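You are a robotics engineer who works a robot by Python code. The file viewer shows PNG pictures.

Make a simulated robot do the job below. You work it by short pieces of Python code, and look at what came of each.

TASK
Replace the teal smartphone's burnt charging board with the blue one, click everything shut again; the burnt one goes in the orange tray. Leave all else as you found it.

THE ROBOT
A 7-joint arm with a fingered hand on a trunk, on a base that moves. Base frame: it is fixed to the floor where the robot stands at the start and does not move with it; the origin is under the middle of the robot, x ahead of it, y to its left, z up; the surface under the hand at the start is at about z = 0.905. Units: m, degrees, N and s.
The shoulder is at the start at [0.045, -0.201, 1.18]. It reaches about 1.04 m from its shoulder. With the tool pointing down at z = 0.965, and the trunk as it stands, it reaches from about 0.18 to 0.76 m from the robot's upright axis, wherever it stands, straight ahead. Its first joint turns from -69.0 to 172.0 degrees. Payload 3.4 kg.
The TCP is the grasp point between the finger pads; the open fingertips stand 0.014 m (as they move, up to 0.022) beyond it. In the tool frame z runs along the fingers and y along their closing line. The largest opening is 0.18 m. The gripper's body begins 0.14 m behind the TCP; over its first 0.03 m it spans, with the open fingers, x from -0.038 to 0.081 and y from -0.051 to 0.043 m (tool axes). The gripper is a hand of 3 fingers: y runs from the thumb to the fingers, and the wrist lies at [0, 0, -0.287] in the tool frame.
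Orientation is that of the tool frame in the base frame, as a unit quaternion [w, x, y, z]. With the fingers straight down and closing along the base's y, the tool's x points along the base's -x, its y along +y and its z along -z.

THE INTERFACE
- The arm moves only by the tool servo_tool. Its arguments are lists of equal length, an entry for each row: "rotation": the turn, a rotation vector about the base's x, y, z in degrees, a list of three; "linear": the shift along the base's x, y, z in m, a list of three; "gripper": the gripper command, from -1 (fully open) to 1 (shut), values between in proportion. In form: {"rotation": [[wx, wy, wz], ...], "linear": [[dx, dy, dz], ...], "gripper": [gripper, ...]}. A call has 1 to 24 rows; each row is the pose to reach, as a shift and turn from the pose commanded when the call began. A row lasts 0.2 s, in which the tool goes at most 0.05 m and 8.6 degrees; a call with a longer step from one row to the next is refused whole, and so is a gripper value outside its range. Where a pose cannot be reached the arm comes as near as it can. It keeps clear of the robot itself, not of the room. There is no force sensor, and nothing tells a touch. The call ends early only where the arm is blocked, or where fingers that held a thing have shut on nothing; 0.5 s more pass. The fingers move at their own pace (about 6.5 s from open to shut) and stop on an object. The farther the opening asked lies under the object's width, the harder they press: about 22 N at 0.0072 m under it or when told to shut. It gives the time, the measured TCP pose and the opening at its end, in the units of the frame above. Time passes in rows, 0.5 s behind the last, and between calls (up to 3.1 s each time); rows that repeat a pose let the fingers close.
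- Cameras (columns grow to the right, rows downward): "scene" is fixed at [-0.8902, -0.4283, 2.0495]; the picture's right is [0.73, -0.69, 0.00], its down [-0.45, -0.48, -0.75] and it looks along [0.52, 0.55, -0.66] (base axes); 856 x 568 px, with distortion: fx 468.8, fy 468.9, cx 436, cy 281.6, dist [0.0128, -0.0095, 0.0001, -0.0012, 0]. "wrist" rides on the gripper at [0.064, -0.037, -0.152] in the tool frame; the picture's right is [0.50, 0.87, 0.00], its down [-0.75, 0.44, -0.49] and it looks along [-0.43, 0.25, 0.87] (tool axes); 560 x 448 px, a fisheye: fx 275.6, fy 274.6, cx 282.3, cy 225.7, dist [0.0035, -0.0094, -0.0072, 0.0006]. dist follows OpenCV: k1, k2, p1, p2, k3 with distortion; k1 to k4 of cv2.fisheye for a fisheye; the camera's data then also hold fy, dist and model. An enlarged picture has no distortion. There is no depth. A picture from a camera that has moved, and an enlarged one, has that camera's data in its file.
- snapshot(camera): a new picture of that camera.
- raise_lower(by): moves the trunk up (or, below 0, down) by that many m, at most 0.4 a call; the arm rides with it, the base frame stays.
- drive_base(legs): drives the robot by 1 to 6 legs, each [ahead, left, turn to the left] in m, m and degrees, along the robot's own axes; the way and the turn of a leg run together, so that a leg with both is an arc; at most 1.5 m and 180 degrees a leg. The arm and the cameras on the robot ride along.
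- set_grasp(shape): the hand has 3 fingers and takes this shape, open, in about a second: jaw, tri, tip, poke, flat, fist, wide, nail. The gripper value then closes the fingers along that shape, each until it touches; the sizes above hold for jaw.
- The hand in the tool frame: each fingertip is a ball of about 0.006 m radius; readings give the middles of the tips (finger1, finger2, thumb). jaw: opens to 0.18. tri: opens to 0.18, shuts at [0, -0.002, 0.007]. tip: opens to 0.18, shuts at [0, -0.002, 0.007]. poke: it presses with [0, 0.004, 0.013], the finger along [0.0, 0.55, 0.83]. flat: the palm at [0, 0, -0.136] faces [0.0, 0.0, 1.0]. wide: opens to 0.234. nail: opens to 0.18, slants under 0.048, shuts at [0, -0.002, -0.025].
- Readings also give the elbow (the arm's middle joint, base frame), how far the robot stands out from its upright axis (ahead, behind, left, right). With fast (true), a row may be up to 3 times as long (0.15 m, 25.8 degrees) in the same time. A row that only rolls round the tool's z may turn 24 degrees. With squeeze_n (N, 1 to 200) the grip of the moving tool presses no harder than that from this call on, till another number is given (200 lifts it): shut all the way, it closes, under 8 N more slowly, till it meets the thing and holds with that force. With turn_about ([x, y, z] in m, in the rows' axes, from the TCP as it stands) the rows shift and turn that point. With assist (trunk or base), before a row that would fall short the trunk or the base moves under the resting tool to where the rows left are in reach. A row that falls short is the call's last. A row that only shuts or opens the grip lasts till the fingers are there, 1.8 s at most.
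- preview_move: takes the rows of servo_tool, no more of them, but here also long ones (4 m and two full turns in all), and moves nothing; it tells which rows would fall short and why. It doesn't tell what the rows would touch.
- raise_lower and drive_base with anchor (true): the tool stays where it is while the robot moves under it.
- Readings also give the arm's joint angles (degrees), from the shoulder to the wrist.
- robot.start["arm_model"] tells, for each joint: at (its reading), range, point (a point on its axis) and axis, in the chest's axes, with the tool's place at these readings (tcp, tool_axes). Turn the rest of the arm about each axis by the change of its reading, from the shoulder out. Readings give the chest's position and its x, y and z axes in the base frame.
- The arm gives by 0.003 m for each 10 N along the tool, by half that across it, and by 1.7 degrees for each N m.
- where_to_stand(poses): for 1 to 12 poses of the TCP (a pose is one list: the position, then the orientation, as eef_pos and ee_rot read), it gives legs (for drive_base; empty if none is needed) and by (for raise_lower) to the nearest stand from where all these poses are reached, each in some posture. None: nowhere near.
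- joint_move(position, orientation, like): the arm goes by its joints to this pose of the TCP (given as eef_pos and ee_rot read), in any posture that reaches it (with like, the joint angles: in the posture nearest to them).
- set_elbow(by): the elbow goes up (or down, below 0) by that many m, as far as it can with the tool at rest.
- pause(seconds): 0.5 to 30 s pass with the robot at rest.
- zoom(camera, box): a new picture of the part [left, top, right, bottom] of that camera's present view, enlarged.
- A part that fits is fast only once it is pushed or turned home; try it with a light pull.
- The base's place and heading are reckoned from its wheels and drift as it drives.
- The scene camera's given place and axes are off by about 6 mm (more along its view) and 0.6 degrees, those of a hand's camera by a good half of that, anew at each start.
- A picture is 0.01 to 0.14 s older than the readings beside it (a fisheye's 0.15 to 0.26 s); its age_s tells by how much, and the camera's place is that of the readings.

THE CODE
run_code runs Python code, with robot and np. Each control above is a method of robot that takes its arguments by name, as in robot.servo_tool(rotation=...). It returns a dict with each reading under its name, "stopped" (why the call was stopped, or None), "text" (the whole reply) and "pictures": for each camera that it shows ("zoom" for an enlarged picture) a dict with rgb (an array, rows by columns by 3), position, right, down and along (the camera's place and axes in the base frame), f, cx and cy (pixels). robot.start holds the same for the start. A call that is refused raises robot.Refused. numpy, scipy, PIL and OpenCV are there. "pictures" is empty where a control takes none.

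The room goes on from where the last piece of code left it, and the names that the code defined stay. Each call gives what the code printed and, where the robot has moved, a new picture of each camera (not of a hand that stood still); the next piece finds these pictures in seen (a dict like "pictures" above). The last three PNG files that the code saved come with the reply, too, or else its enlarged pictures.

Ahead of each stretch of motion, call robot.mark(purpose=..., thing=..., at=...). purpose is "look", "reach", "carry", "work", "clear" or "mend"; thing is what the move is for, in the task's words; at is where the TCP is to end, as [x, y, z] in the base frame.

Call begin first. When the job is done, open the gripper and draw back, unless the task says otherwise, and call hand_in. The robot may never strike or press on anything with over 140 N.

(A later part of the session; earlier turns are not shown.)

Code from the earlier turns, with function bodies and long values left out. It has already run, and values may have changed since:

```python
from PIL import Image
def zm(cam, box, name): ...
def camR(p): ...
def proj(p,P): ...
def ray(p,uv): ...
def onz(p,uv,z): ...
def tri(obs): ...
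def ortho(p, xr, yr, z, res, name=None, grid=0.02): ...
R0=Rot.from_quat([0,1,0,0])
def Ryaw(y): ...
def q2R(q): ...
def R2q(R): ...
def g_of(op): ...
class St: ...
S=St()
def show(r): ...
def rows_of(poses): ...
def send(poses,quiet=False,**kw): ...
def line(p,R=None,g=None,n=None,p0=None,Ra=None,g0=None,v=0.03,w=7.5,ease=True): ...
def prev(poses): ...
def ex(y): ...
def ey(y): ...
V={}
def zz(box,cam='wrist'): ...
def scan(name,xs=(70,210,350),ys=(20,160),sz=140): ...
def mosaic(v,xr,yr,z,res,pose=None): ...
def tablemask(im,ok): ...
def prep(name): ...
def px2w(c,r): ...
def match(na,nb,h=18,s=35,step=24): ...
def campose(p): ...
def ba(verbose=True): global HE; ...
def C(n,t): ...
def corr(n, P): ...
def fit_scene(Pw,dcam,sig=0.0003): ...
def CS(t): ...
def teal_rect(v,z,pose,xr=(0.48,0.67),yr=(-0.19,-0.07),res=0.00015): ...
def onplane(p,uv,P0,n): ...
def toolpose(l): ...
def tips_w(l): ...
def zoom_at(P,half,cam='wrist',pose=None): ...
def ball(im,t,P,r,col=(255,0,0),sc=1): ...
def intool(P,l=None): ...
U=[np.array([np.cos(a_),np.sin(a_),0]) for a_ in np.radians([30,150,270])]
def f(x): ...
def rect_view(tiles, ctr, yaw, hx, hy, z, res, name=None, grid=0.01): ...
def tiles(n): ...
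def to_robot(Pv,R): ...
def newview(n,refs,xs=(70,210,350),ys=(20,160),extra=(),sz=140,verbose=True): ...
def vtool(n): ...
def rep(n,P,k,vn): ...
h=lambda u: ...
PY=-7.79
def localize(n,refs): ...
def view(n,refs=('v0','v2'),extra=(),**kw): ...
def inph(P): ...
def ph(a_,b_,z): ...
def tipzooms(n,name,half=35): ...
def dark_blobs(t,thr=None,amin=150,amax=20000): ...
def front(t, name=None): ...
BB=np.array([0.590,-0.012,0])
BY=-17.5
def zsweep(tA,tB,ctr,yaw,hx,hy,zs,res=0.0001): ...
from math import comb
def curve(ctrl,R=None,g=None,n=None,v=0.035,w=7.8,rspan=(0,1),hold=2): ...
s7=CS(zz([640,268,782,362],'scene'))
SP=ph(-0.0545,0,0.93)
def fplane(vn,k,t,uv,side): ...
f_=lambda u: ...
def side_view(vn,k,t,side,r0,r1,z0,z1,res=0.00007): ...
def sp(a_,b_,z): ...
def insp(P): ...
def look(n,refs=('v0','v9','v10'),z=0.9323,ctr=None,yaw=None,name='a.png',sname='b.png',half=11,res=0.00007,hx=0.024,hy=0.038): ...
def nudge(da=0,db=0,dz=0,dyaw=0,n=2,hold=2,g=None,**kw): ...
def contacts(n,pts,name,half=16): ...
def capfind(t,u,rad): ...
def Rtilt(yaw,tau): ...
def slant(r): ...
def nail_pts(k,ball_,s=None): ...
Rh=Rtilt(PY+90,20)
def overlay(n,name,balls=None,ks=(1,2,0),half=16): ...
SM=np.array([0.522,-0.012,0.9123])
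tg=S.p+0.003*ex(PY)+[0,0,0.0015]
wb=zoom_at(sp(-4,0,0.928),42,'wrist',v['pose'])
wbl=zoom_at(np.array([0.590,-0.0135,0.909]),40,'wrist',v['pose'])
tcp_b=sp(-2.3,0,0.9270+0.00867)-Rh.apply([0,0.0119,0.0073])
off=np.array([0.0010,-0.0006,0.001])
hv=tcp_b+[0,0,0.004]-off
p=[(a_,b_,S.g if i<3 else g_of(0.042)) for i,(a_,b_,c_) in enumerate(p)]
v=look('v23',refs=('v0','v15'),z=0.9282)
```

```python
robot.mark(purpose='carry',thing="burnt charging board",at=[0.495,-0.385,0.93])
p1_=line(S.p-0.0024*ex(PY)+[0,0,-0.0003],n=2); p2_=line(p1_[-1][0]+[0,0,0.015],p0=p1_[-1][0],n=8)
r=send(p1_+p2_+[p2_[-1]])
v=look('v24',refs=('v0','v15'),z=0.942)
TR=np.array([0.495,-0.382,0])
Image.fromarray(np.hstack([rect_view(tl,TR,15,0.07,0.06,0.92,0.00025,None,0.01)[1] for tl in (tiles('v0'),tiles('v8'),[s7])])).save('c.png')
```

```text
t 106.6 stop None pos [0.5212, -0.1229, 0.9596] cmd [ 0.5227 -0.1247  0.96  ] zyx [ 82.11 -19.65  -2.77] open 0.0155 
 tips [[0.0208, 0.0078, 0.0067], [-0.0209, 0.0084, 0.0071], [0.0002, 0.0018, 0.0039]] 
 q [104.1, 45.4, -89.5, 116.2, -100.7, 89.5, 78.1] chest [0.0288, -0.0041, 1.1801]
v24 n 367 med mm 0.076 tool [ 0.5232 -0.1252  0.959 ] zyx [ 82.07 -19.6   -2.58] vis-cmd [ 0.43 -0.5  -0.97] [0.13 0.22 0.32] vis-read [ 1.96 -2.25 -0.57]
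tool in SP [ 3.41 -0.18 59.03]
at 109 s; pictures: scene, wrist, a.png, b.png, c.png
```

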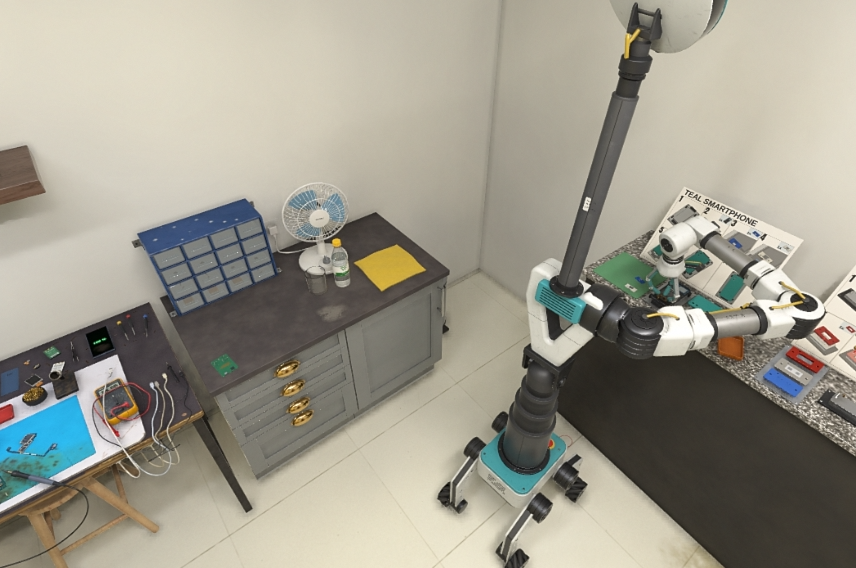

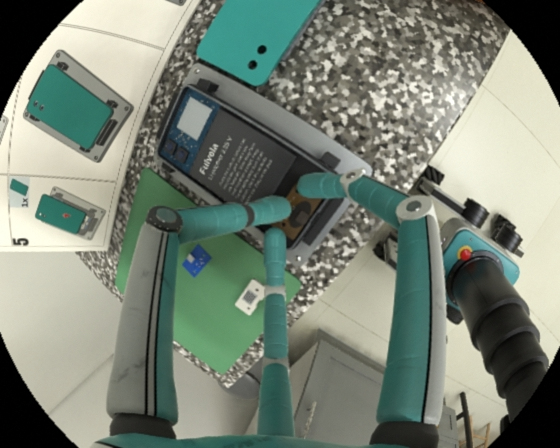

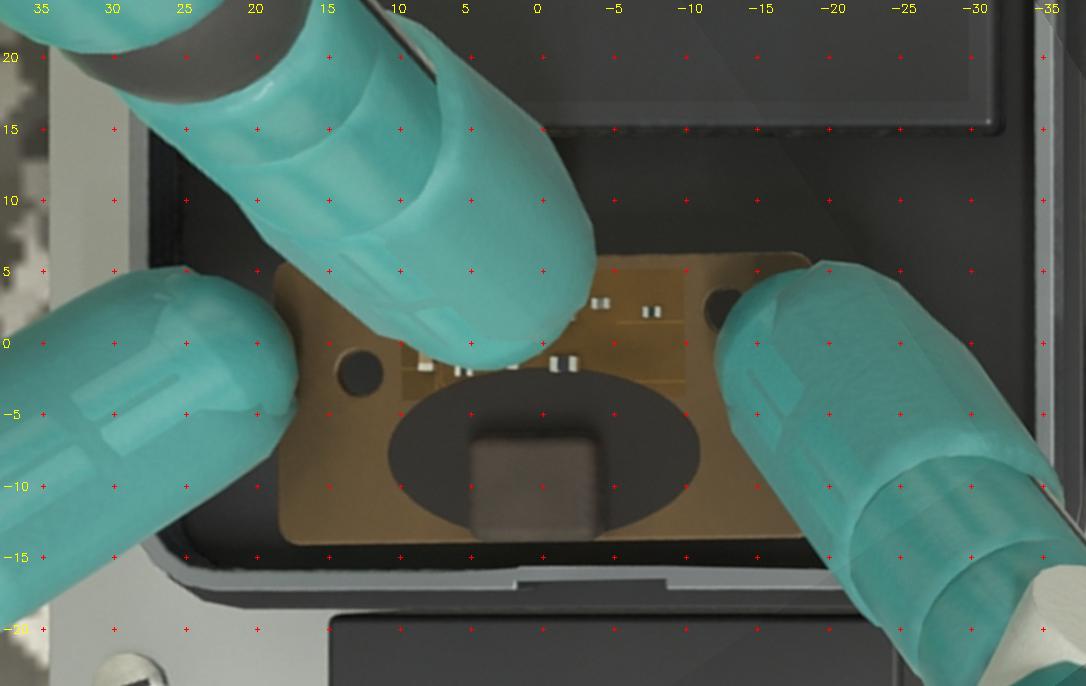

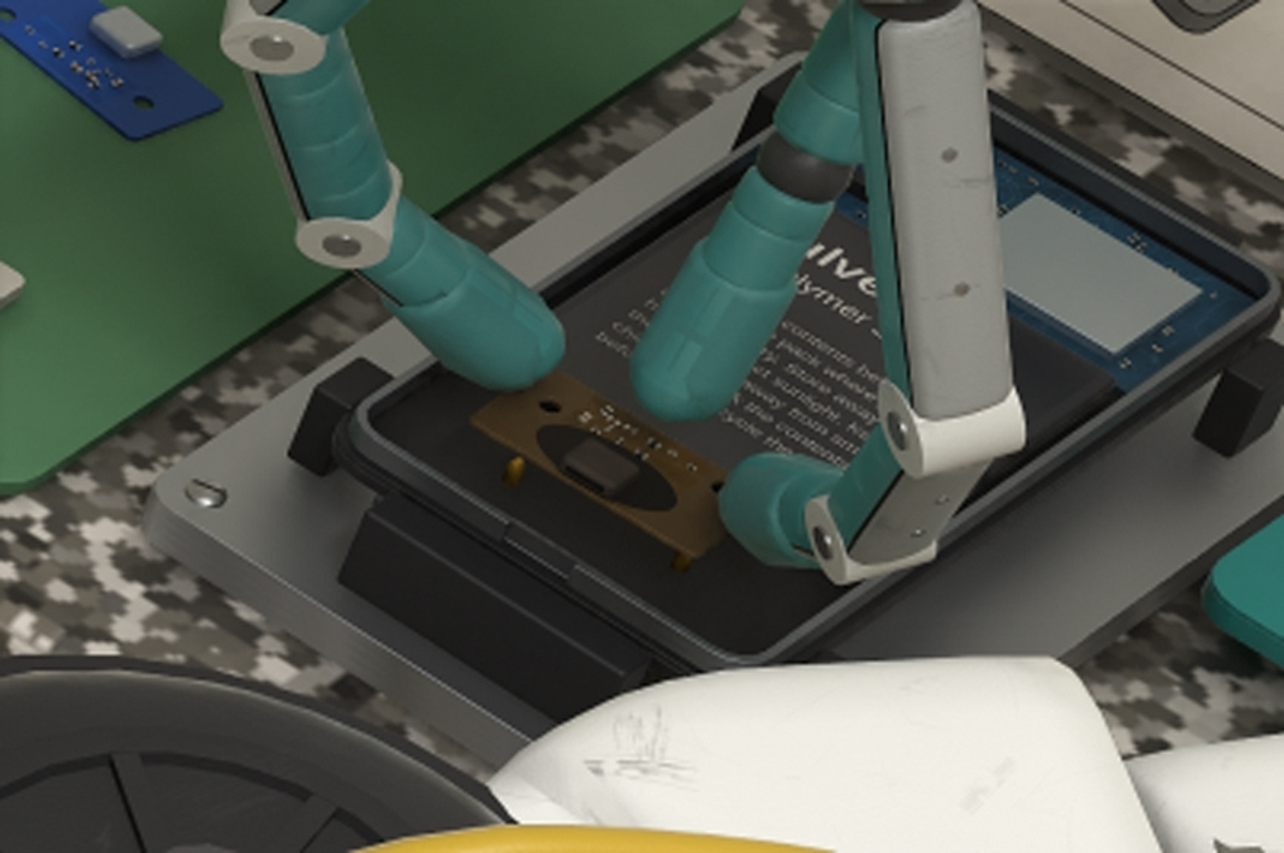

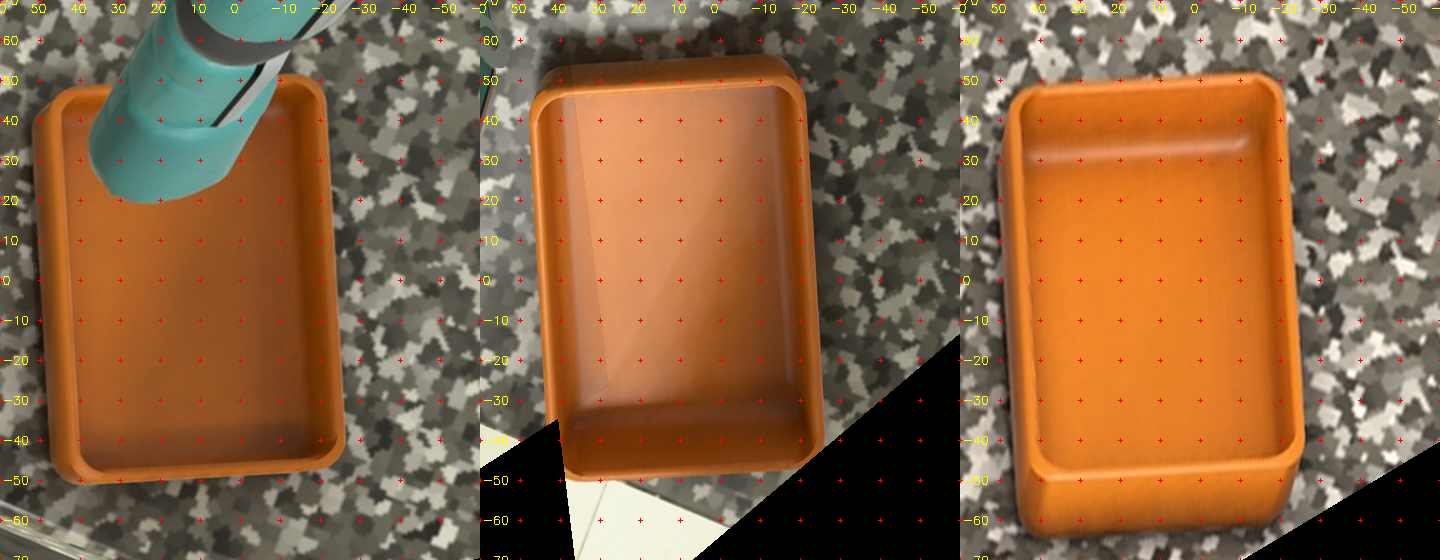

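```python
TRc=TR+0.001*ex(15)+0.0105*ey(15); print(TRc)
pv,Rv=vtool('v24'); brd_in_tool=Rv.inv().apply(sp(-3.8,0,0.942)-pv); print(brd_in_tool)
Rtr=Rtilt(197.8,20)
def curve_y(ctrl,y0,y1,tau0=20,tau1=20,g=None,n=None,v=0.04,w=8.3,rspan=(0,1),hold=2,lin=0.5):
    P=np.array([S.p]+[np.array(c_,float) for c_ in ctrl]); k=len(P)-1; g=S.g if g is None else g
    def trap(u,e=0.2):
        vm=1/(1-e)
        return vm*u*u/(2*e) if u<e else (1-vm*(1-u)**2/(2*e) if u>1-e else vm*(u-e/2))
    def at(n):
        out=[]
        for i in range(1,n+1):
            t=i/n; s=3*t*t-2*t**3; p=sum(comb(k,j)*s**j*(1-s)**(k-j)*P[j] for j in range(k+1))
            u=trap(float(np.clip((t-rspan[0])/(rspan[1]-rspan[0]),0,1)))
            out.append((p,Rtilt(y0+(y1-y0)*u,tau0+(tau1-tau0)*u),g))
        return out
    n=n or 3
    while True:
        o=at(n); q=[(S.p,S.R,0)]+o
        if max(np.linalg.norm(a_[0]-b_[0]) for a_,b_ in zip(q,q[1:]))<=v and max(np.degrees((a_[1]*b_[1].inv()).magnitude()) for a_,b_ in zip(q,q[1:]))<=w: break
        n+=1
    return o+[o[-1]]*hold
tgt_tr=np.array([TRc[0],TRc[1],0.9125])-0.002*ex(107.8)-Rtr.apply(brd_in_tool)
path=curve_y([S.p+[0,0,0.03],tgt_tr+[0,0,0.08],tgt_tr+[0,0,0.05],tgt_tr],PY+90,197.8,rspan=(0,0.85))
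for p_,R_,g_ in path[::2]: print(p_,(R_*R0.inv()).as_euler('zyx',degrees=True).round(0))
print(len(path),robot.preview_move(**rows_of(path[:24]))['text'])
pb=np.array([0.585,-0.012,0.927])
print(robot.preview_move(**rows_of(path[:22:2]+[(tgt_tr+[0,0,0.05],Rtr,0),(np.array([0.54,-0.2,0.99]),Rtilt(225,20),0),(pb+[0,0,0.04],Rtilt(252,20),0),(pb,Rtilt(252,20),0)]))['text'])
```

```text
[ 0.4932 -0.3716  0.    ]
[-0.0002  0.0125  0.0136]
[ 0.5227 -0.1247  0.9608] [ 83. -20.  -2.]
[ 0.5222 -0.1288  0.9664] [ 93. -20.   1.]
[ 0.5196 -0.149   0.9755] [109. -19.   6.]
[ 0.5142 -0.1918  0.9845] [126. -16.  12.]
[ 0.5069 -0.249   0.9896] [142. -13.  16.]
[ 0.4999 -0.3035  0.9879] [158.  -8.  18.]
[ 0.4951 -0.3416  0.9786] [173.  -2.  20.]
[ 0.4927 -0.3602  0.9637] [-172.    3.   20.]
[ 0.492  -0.3659  0.9474] [-164.    6.   19.]
[ 0.4919 -0.3666  0.9346] [-163.    6.   19.]
[ 0.4919 -0.3666  0.9296] [-163.    6.   19.]
[ 0.4919 -0.3666  0.9296] [-163.    6.   19.]
23 every row is in reach
fingertips at the last pose, as now bent (base frame): [[0.512, -0.364, 0.92], [0.473, -0.378, 0.92], [0.491, -0.366, 0.925]]
every row is in reach
fingertips at the last pose, as now bent (base frame): [[0.595, 0.007, 0.917], [0.583, -0.033, 0.917], [0.585, -0.011, 0.922]]
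at 111 s; pictures: scene, wrist
```

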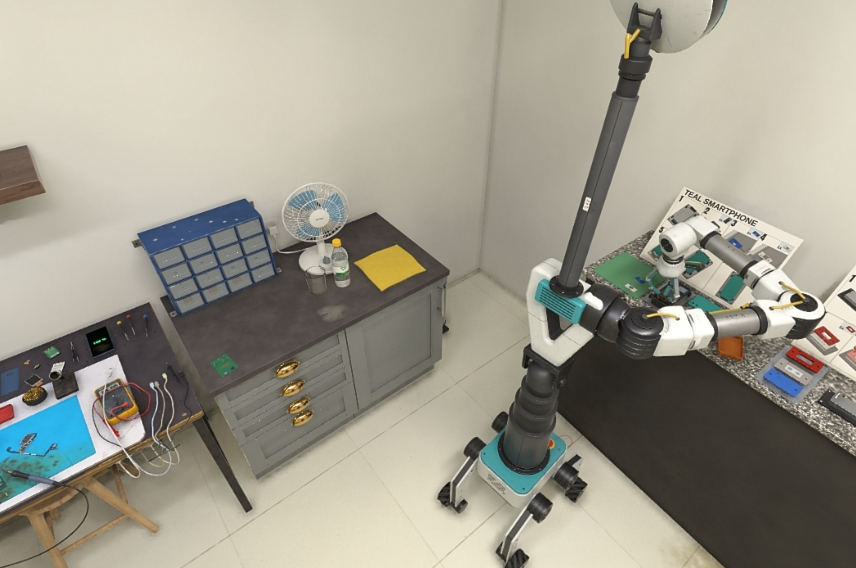

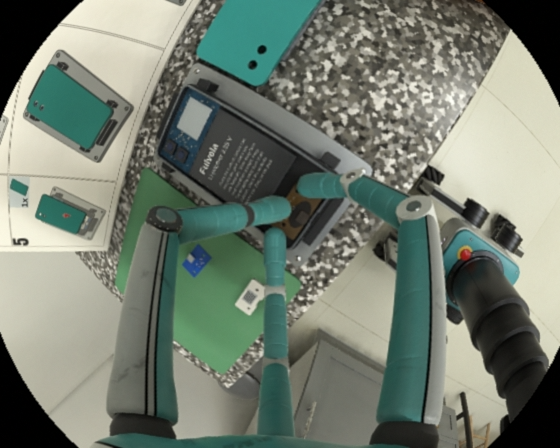

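```python
tgt_tr[2]-=0.002
path=curve_y([S.p+[0,0,0.035],tgt_tr+[0,0,0.08],tgt_tr+[0,0,0.05],tgt_tr],PY+90,197.8,rspan=(0,0.85))
robot.mark(purpose='carry',thing="burnt charging board",at=tgt_tr.tolist())
r=send(path)
v=look('v25',refs=('v0','v8','v15'),z=0.9105,ctr=TRc,yaw=107.8,res=0.0001,hx=0.04,hy=0.055,half=16)
s25=zoom_at(sp(0,0,0.93),48,'scene'); s25b=zoom_at(sp(0,0,0.93),12,'scene'); Image.fromarray(s25b['rgb']).save('c.png')
```

```text
t 116.0 stop None pos [0.4914, -0.3655, 0.9277] cmd [ 0.4919 -0.3666  0.9276] zyx [-163.38    6.01   19.28] open 0.0155 
 tips [[0.0208, 0.0078, 0.0067], [-0.0209, 0.0084, 0.0071], [0.0002, 0.0018, 0.0039]] 
 q [91.9, 74.4, -86.3, 87.4, -71.1, 92.3, -94.0] chest [0.0282, -0.0072, 1.182]
v25 n 354 med mm 0.024 tool [ 0.4927 -0.3664  0.9277] zyx [-163.46    5.98   19.34] vis-cmd [0.8  0.21 0.17] [ 0.2   0.06 -0.24] vis-read [ 1.26 -0.94  0.03]
tool in SP [   5.89 -243.38   27.73]
at 119 s; pictures: scene, wrist, a.png, b.png, c.png
```

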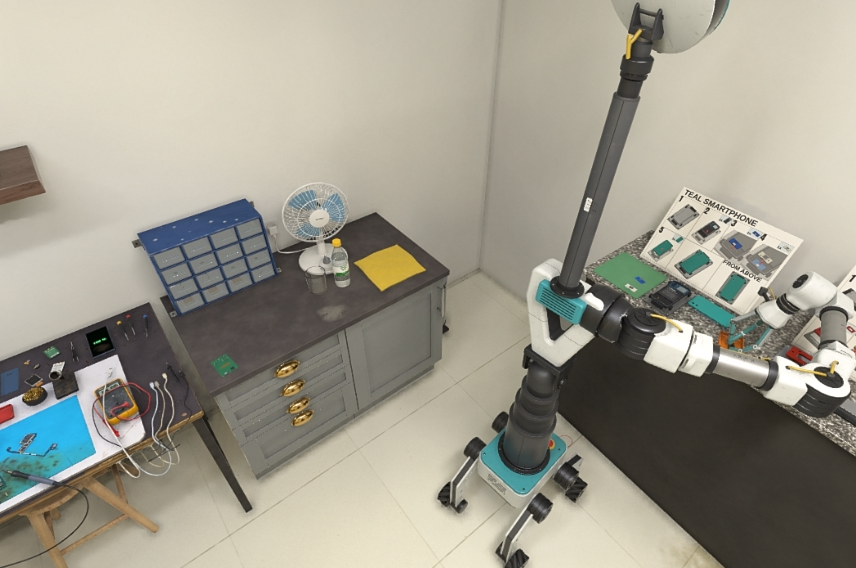

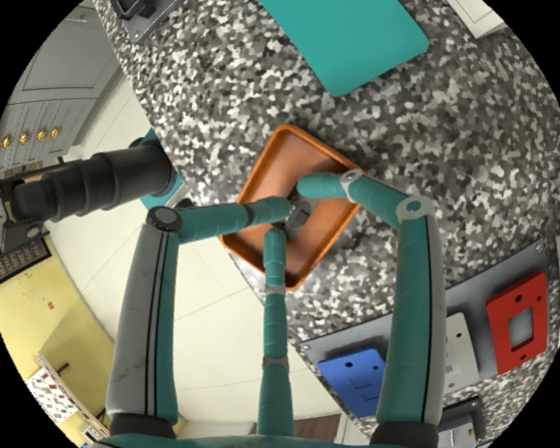

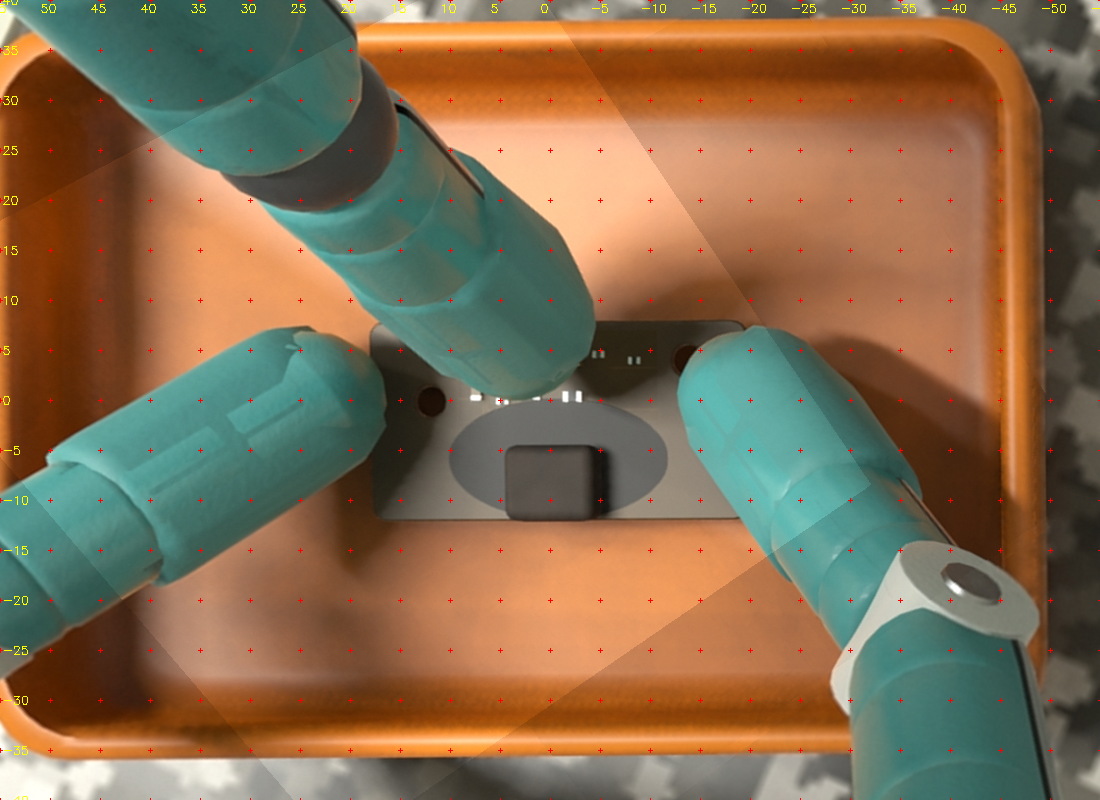

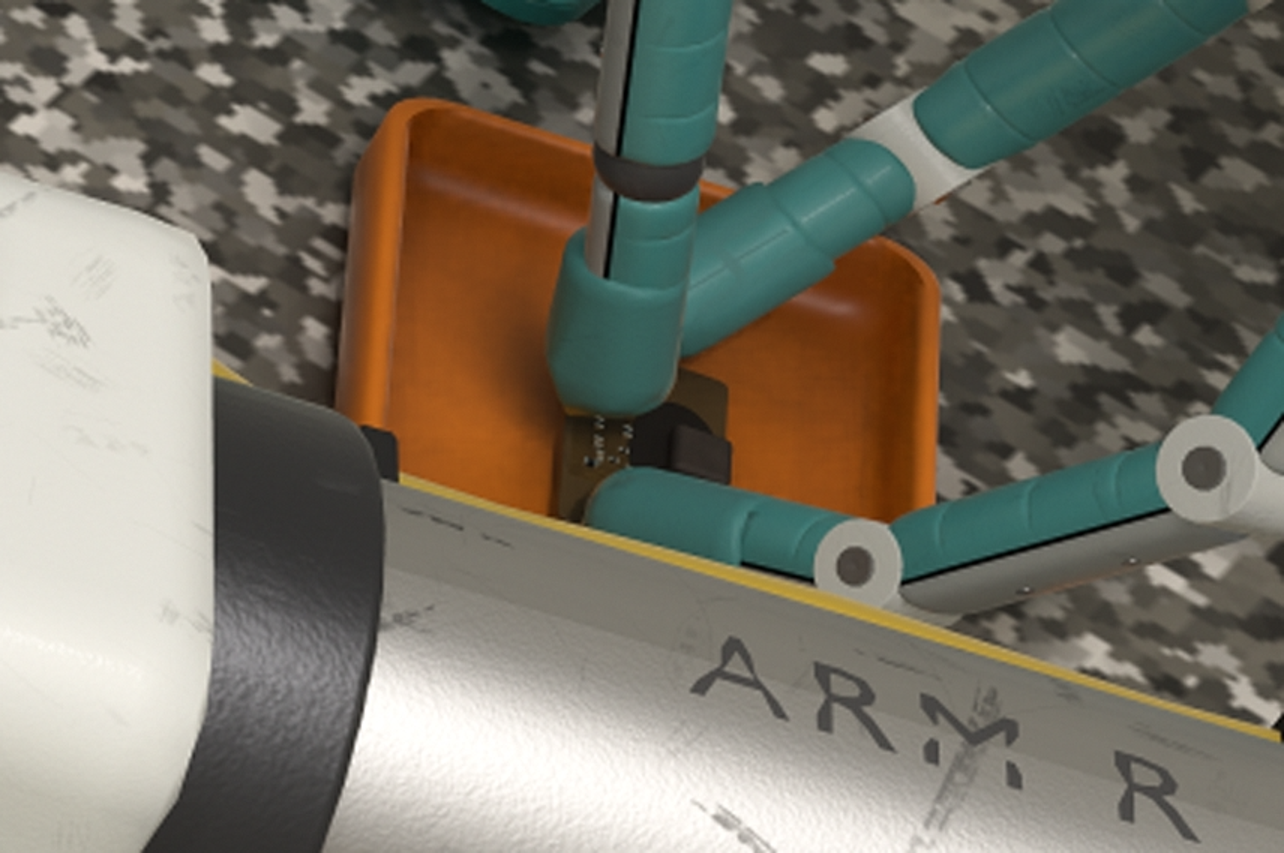

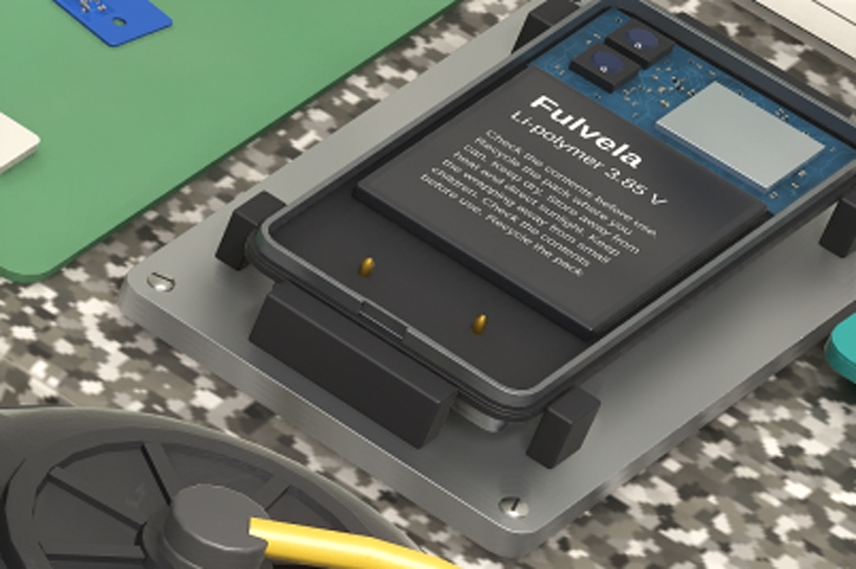

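```python
robot.mark(purpose='clear',thing="burnt charging board",at=(S.p+[0,0,0.03]).tolist())
r=send([(S.p,S.R,g_of(0.042))])
BYp=161.44
B0=BB-0.0006*ex(BY)-0.00235*ey(BY)+0.00485*ex(BYp); B0[2]=0.9091
Rb=Rtilt(BYp+90-0.1,20)
tcp_bl=B0+0.0057*ex(BYp); tcp_bl[2]=0.908+0.0196
hv=tcp_bl+[0,0,0.005]-[0.001,-0.0005,0]
robot.mark(purpose='reach',thing="blue charging board",at=(hv-[0,0,0.006]).tolist())
path=curve_y([S.p+[0,0,0.06],S.p+[0,0.02,0.11],hv+[0,-0.02,0.11],hv+[0,0,0.05],hv],197.8,BYp+90-0.1,rspan=(0.15,0.85),v=0.047,n=22)
for p_,R_,g_ in path[::2]: print(p_,end=' ')
print(len(path))
r=send(path)
v=look('v26',refs=('v0','v4','v15'),z=0.9091,ctr=B0,yaw=BYp); overlay('v26','c.png',[U[k]*0.0268+[0,0,0.0073] for k in range(3)],ks=(1,0))
def inb(P): P=np.asarray(P); return np.round(np.stack([(P-B0)@ex(BYp)*1000,(P-B0)@ey(BYp)*1000,(P[...,2]-0.9)*1000],-1),2)
pv,Rv=vtool('v26'); print(inb(pv),[inb(pv+Rv.apply(nail_pts(k,U[k]*0.0268+[0,0,0.0073])[:2])) for k in (0,1)])
```

```text
t 120.4 stop None pos [0.4913, -0.3654, 0.928] cmd [ 0.4919 -0.3666  0.9276] zyx [-163.49    6.     19.29] open 0.0429 
 tips [[0.0225, 0.0142, 0.0072], [-0.024, 0.0138, 0.0074], [0.0004, -0.0287, 0.0069]] 
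 q [91.9, 74.4, -86.3, 87.4, -71.1, 92.3, -93.9] chest [0.0281, -0.0072, 1.182]
[ 0.4919 -0.3666  0.9294] [ 0.492  -0.3658  0.9425] [ 0.4934 -0.3581  0.9645] [ 0.4998 -0.3302  0.9891] [ 0.5141 -0.2714  1.0086] [ 0.5348 -0.1884  1.016 ] [ 0.5555 -0.1055  1.0086] [ 0.5698 -0.0466  0.9894] [ 0.5761 -0.0187  0.9656] [ 0.5776 -0.011   0.9454] [ 0.5777 -0.0102  0.9341] [ 0.5777 -0.0102  0.9326] 24
t 125.3 stop None pos [0.578, -0.0093, 0.9316] cmd [ 0.5777 -0.0102  0.9326] zyx [-109.63   19.14    6.59] open 0.0433 
 tips [[0.0239, 0.0139, 0.0067], [-0.024, 0.0138, 0.0074], [0.0004, -0.0287, 0.0069]] 
 q [95.3, 18.8, -89.7, 60.1, -72.6, 100.5, -118.5] chest [0.0293, -0.0033, 1.1792]
v26 n 32 med mm 0.027 tool [ 0.5797 -0.0124  0.9324] zyx [-109.69   19.1     6.66] vis-cmd [ 1.96 -2.2  -0.17] [0.05 0.18 0.09] vis-read [ 1.68 -3.11  0.83]
tool in SP [ 44.13 119.19  32.43]
1 ball [49.67 94.5  20.96] nail [[51.14, 95.66, 12.27], [43.47, 92.74, 14.84]]
0 ball [ 58.35 140.1   20.95] nail [[53.23, 144.02, 14.83], [59.29, 138.49, 12.26]]
[ 4.25  1.31 32.43] [array([[ -0.05, -24.79,  14.83],
       [ -7.04, -20.48,  12.26]]), array([[-7.04, 23.12, 12.27],
       [-0.05, 27.42, 14.84]])]
at 125 s; pictures: scene, wrist, a.png, b.png, c.png
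```

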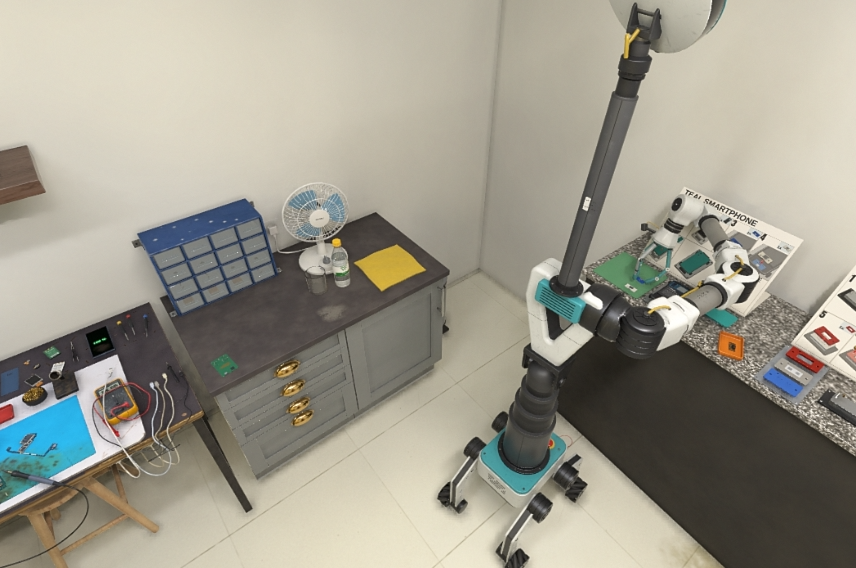

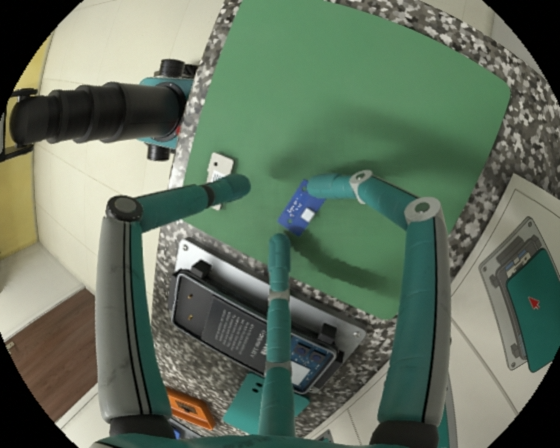

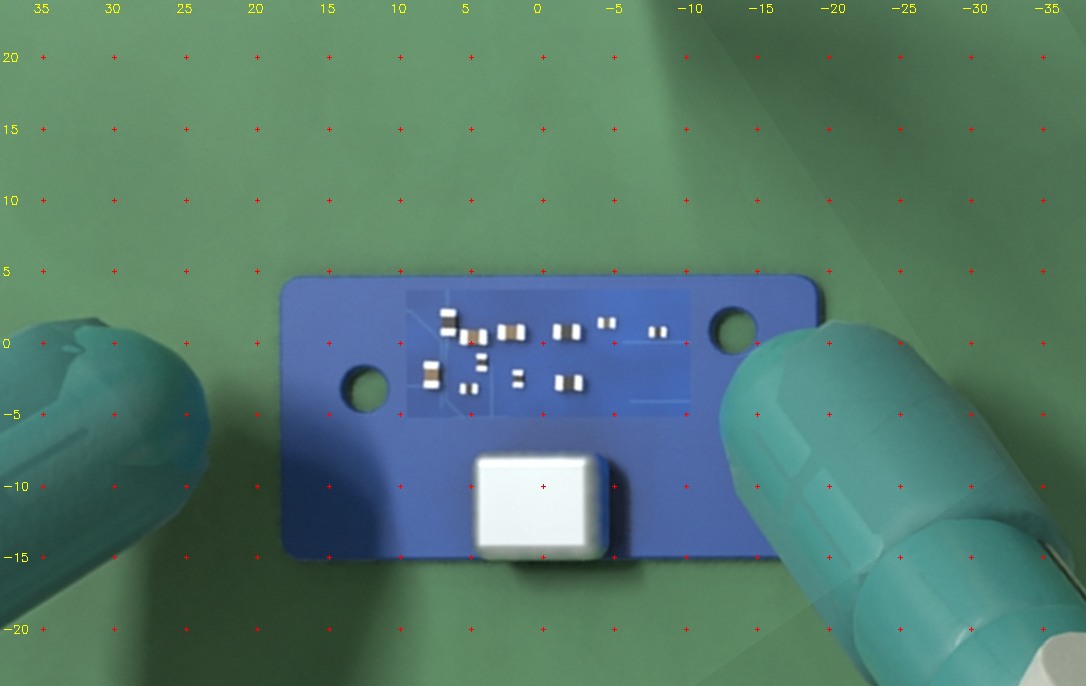

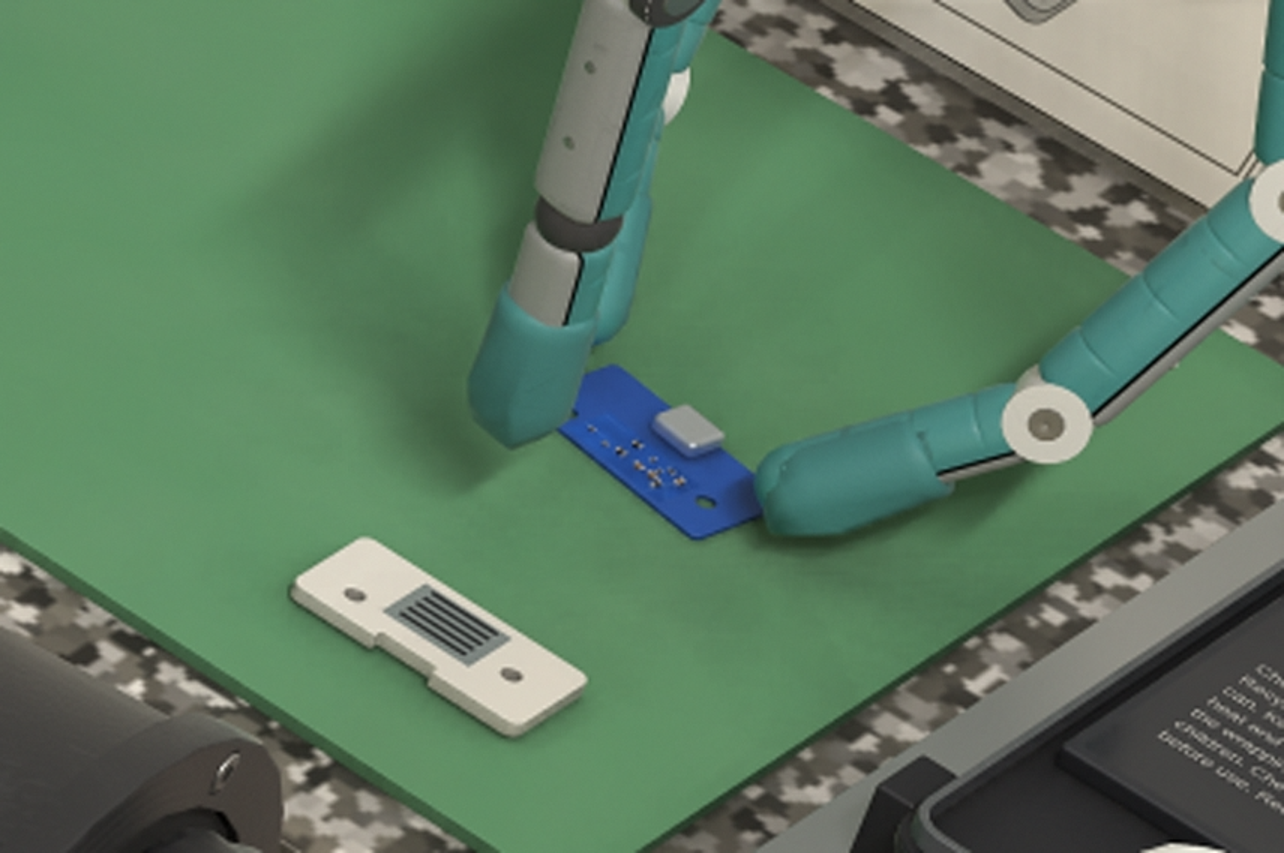

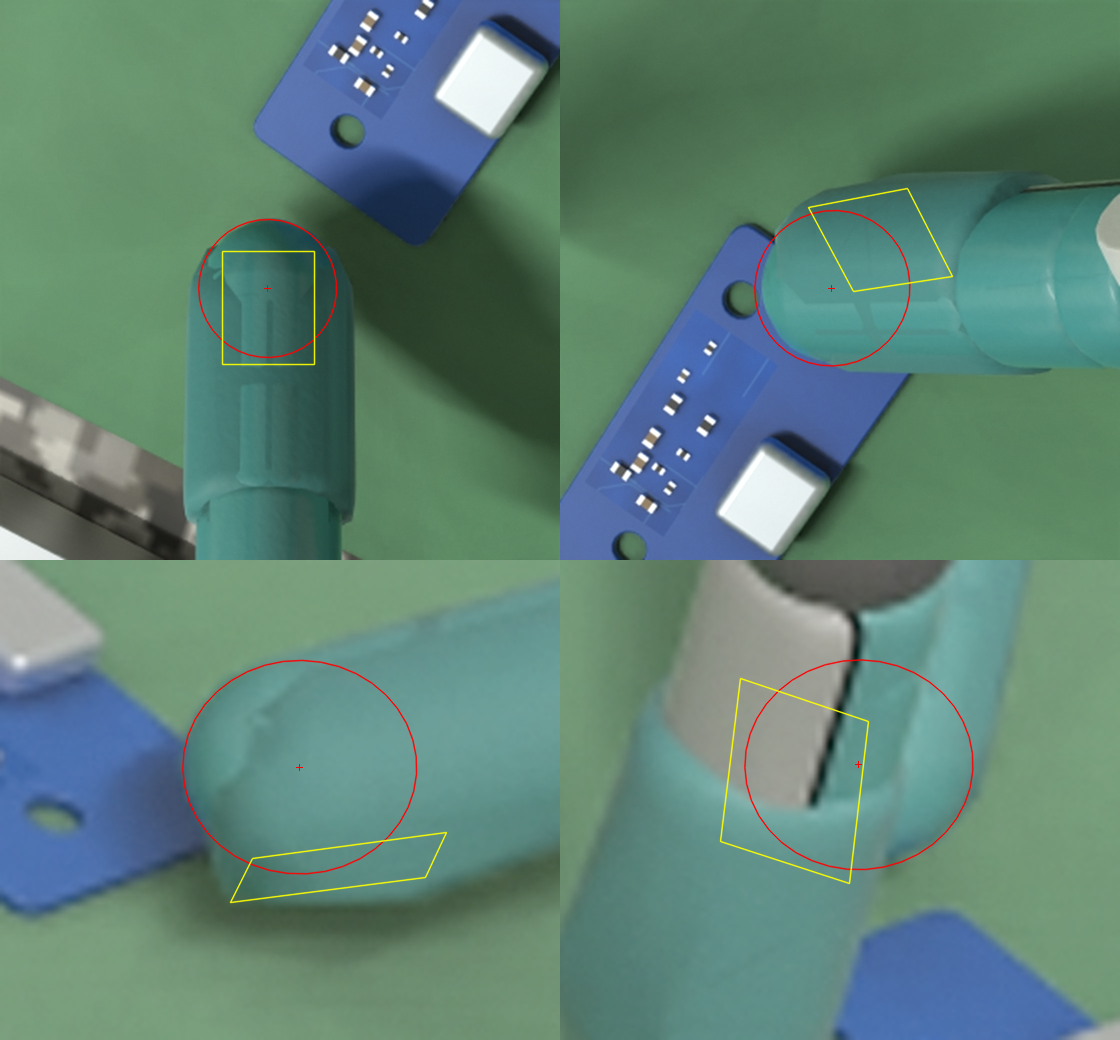

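```python
tg=S.p+0.0012*ex(BYp)-0.0016*ey(BYp)+[0,0,-0.0066]
robot.mark(purpose='reach',thing="blue charging board",at=tg.tolist())
r=send(curve([tg+[0,0,0.005],tg],n=4,hold=1))
v=view('v27a',refs=('v0','v4','v26'),extra=[[380,0,540,160],[130,200,290,340]]); print(inb(vtool('v27a')[0]))
r=send([(S.p,S.R,1.0)]*2,squeeze_n=5)
def settle(n=6):
    for _ in range(n): robot.snapshot(camera='wrist')
settle(8)
v=look('v27',refs=('v0','v4','v26','v27a'),z=0.9091,ctr=B0,yaw=BYp); print(inb(vtool('v27')[0]))
```

```text
t 126.9 stop None pos [0.576, -0.0083, 0.9268] cmd [ 0.5771 -0.0083  0.926 ] zyx [-109.8    18.79    6.73] open 0.0418 
 tips [[0.0232, 0.0127, 0.0072], [-0.0232, 0.0137, 0.0062], [0.0004, -0.0287, 0.0069]] 
 q [94.9, 18.9, -89.7, 60.5, -72.9, 99.9, -118.3] chest [0.029, -0.0033, 1.1793]
v27a n 82 med mm 0.033 tool [ 0.5778 -0.0113  0.927 ] zyx [-109.69   18.98    6.74] vis-cmd [ 0.7  -3.    1.02] [0.12 0.06 0.08] vis-read [ 1.79 -3.01  0.22]
[ 6.39  0.87 27.02]
t 132.2 stop None pos [0.5758, -0.0084, 0.9257] cmd [ 0.5771 -0.0083  0.926 ] zyx [-109.71   18.94    6.74] open 0.0147 
 tips [[0.019, 0.0088, 0.007], [-0.0196, 0.0083, 0.0072], [0.0003, -0.0013, 0.0052]] 
 q [94.8, 18.9, -89.8, 60.5, -72.8, 99.9, -118.3] chest [0.0292, -0.0033, 1.1792]
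v27 n 77 med mm 0.044 tool [ 0.5782 -0.0114  0.9261] zyx [-109.69   19.29    6.79] vis-cmd [ 1.08 -3.1   0.14] [0.18 0.37 0.12] vis-read [ 2.37 -3.    0.44]
tool in SP [ 42.5  119.98  26.14]
[ 6.    0.84 26.14]
at 136 s; pictures: scene, wrist, a.png, b.png
```

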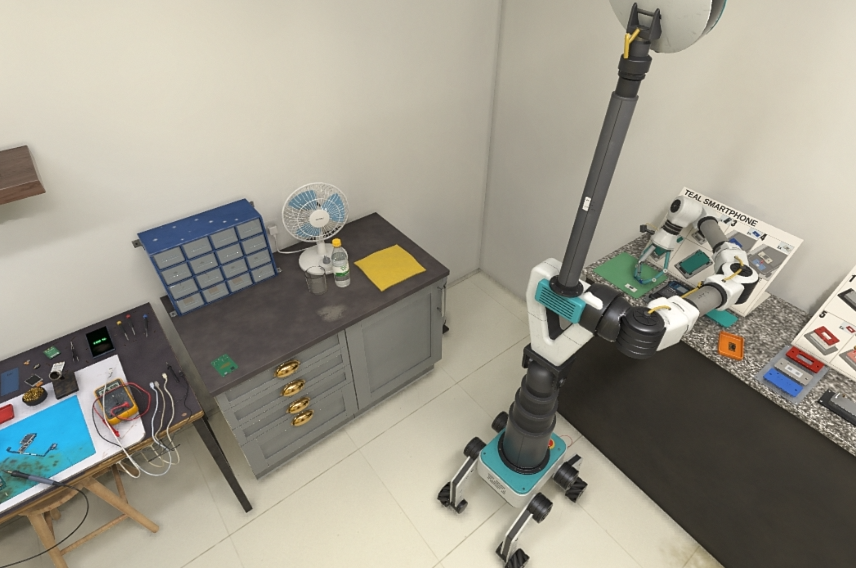

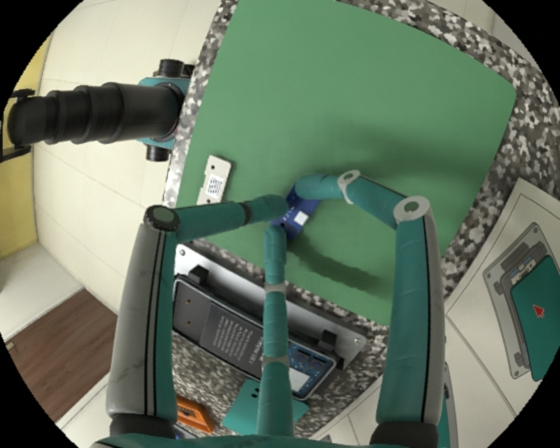

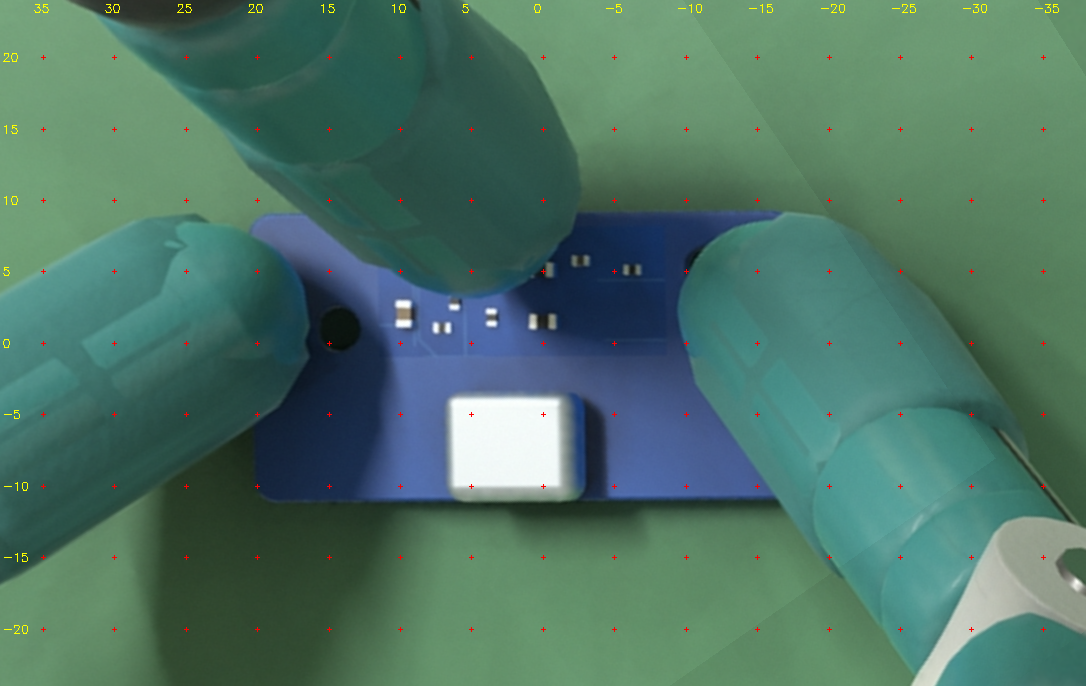

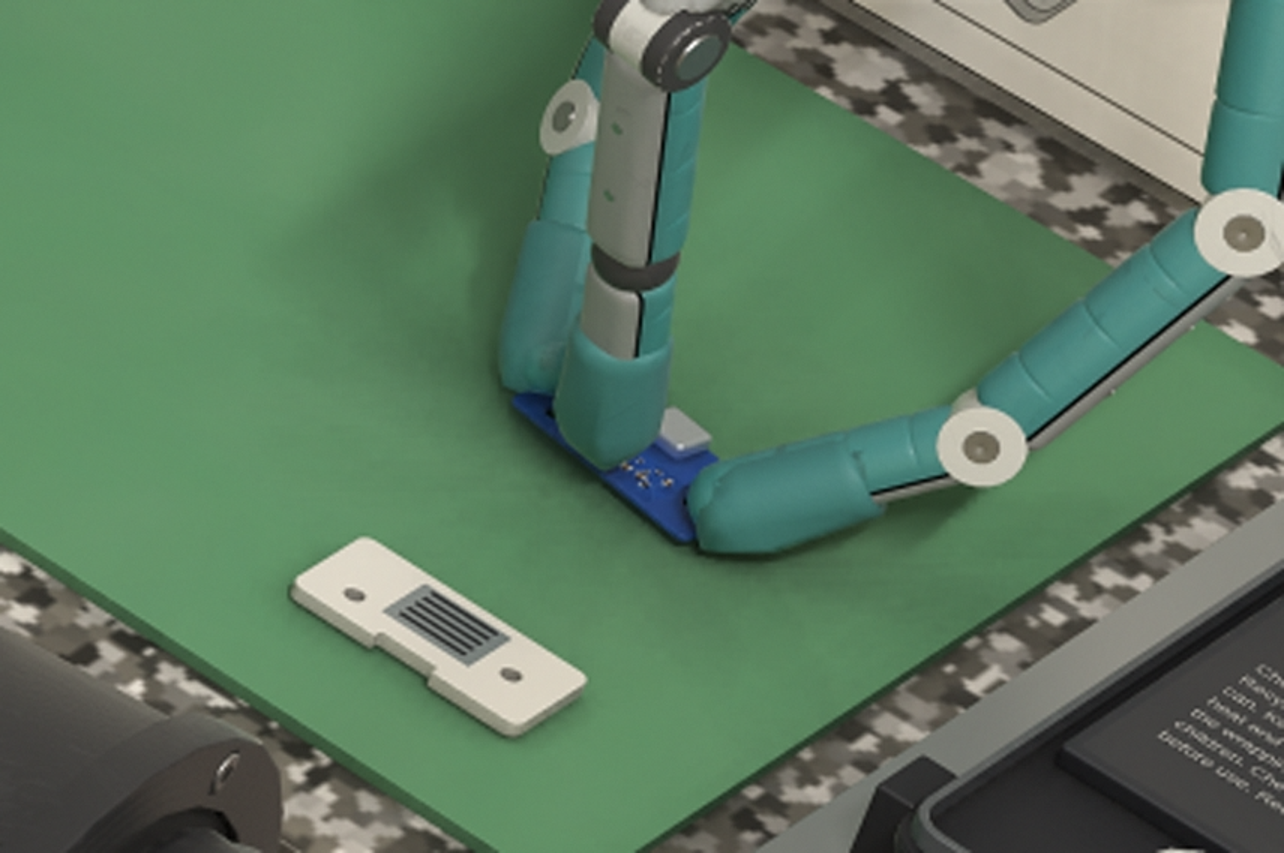

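```python
robot.mark(purpose='carry',thing="blue charging board",at=sp(2,0,0.945).tolist())
r=nudge(0,0,25,n=6,hold=1)
settle(6)
v=look('v28',refs=('v0','v4','v26','v27a'),z=0.935,ctr=B0,yaw=BYp); print(inb(vtool('v28')[0]))
print(zsweep(v['close'],[v['s']],B0+0.002*ex(BYp)+0.008*ey(BYp),BYp,0.003,0.003,np.arange(0.930,0.940,0.0001)))
Image.fromarray(np.vstack([rect_view(tl,B0,BYp,0.015,0.025,0.935,0.00006,None,0.005)[1] for tl in (v['close'],[v['s']])])).save('c.png')
```

```text
t 137.4 stop None pos [0.5764, -0.0071, 0.9509] cmd [ 0.5771 -0.0083  0.951 ] zyx [-109.71   18.94    6.74] open 0.0147 
 tips [[0.019, 0.0088, 0.007], [-0.0196, 0.0083, 0.0072], [0.0003, -0.0013, 0.0052]] 
 q [96.5, 18.6, -89.0, 60.0, -72.0, 101.8, -117.8] chest [0.0293, -0.0033, 1.1792]
v28 n 81 med mm 0.028 tool [ 0.5786 -0.0107  0.9504] zyx [-109.71   19.13    6.54] vis-cmd [ 1.5  -2.43 -0.57] [-0.09  0.21  0.07] vis-read [ 2.19 -3.63 -0.47]
tool in SP [ 42.82 120.7   50.43]
[ 5.82  0.07 50.43]
(0.9357, 0.624)
at 140 s; pictures: scene, wrist, a.png, b.png, c.png
```

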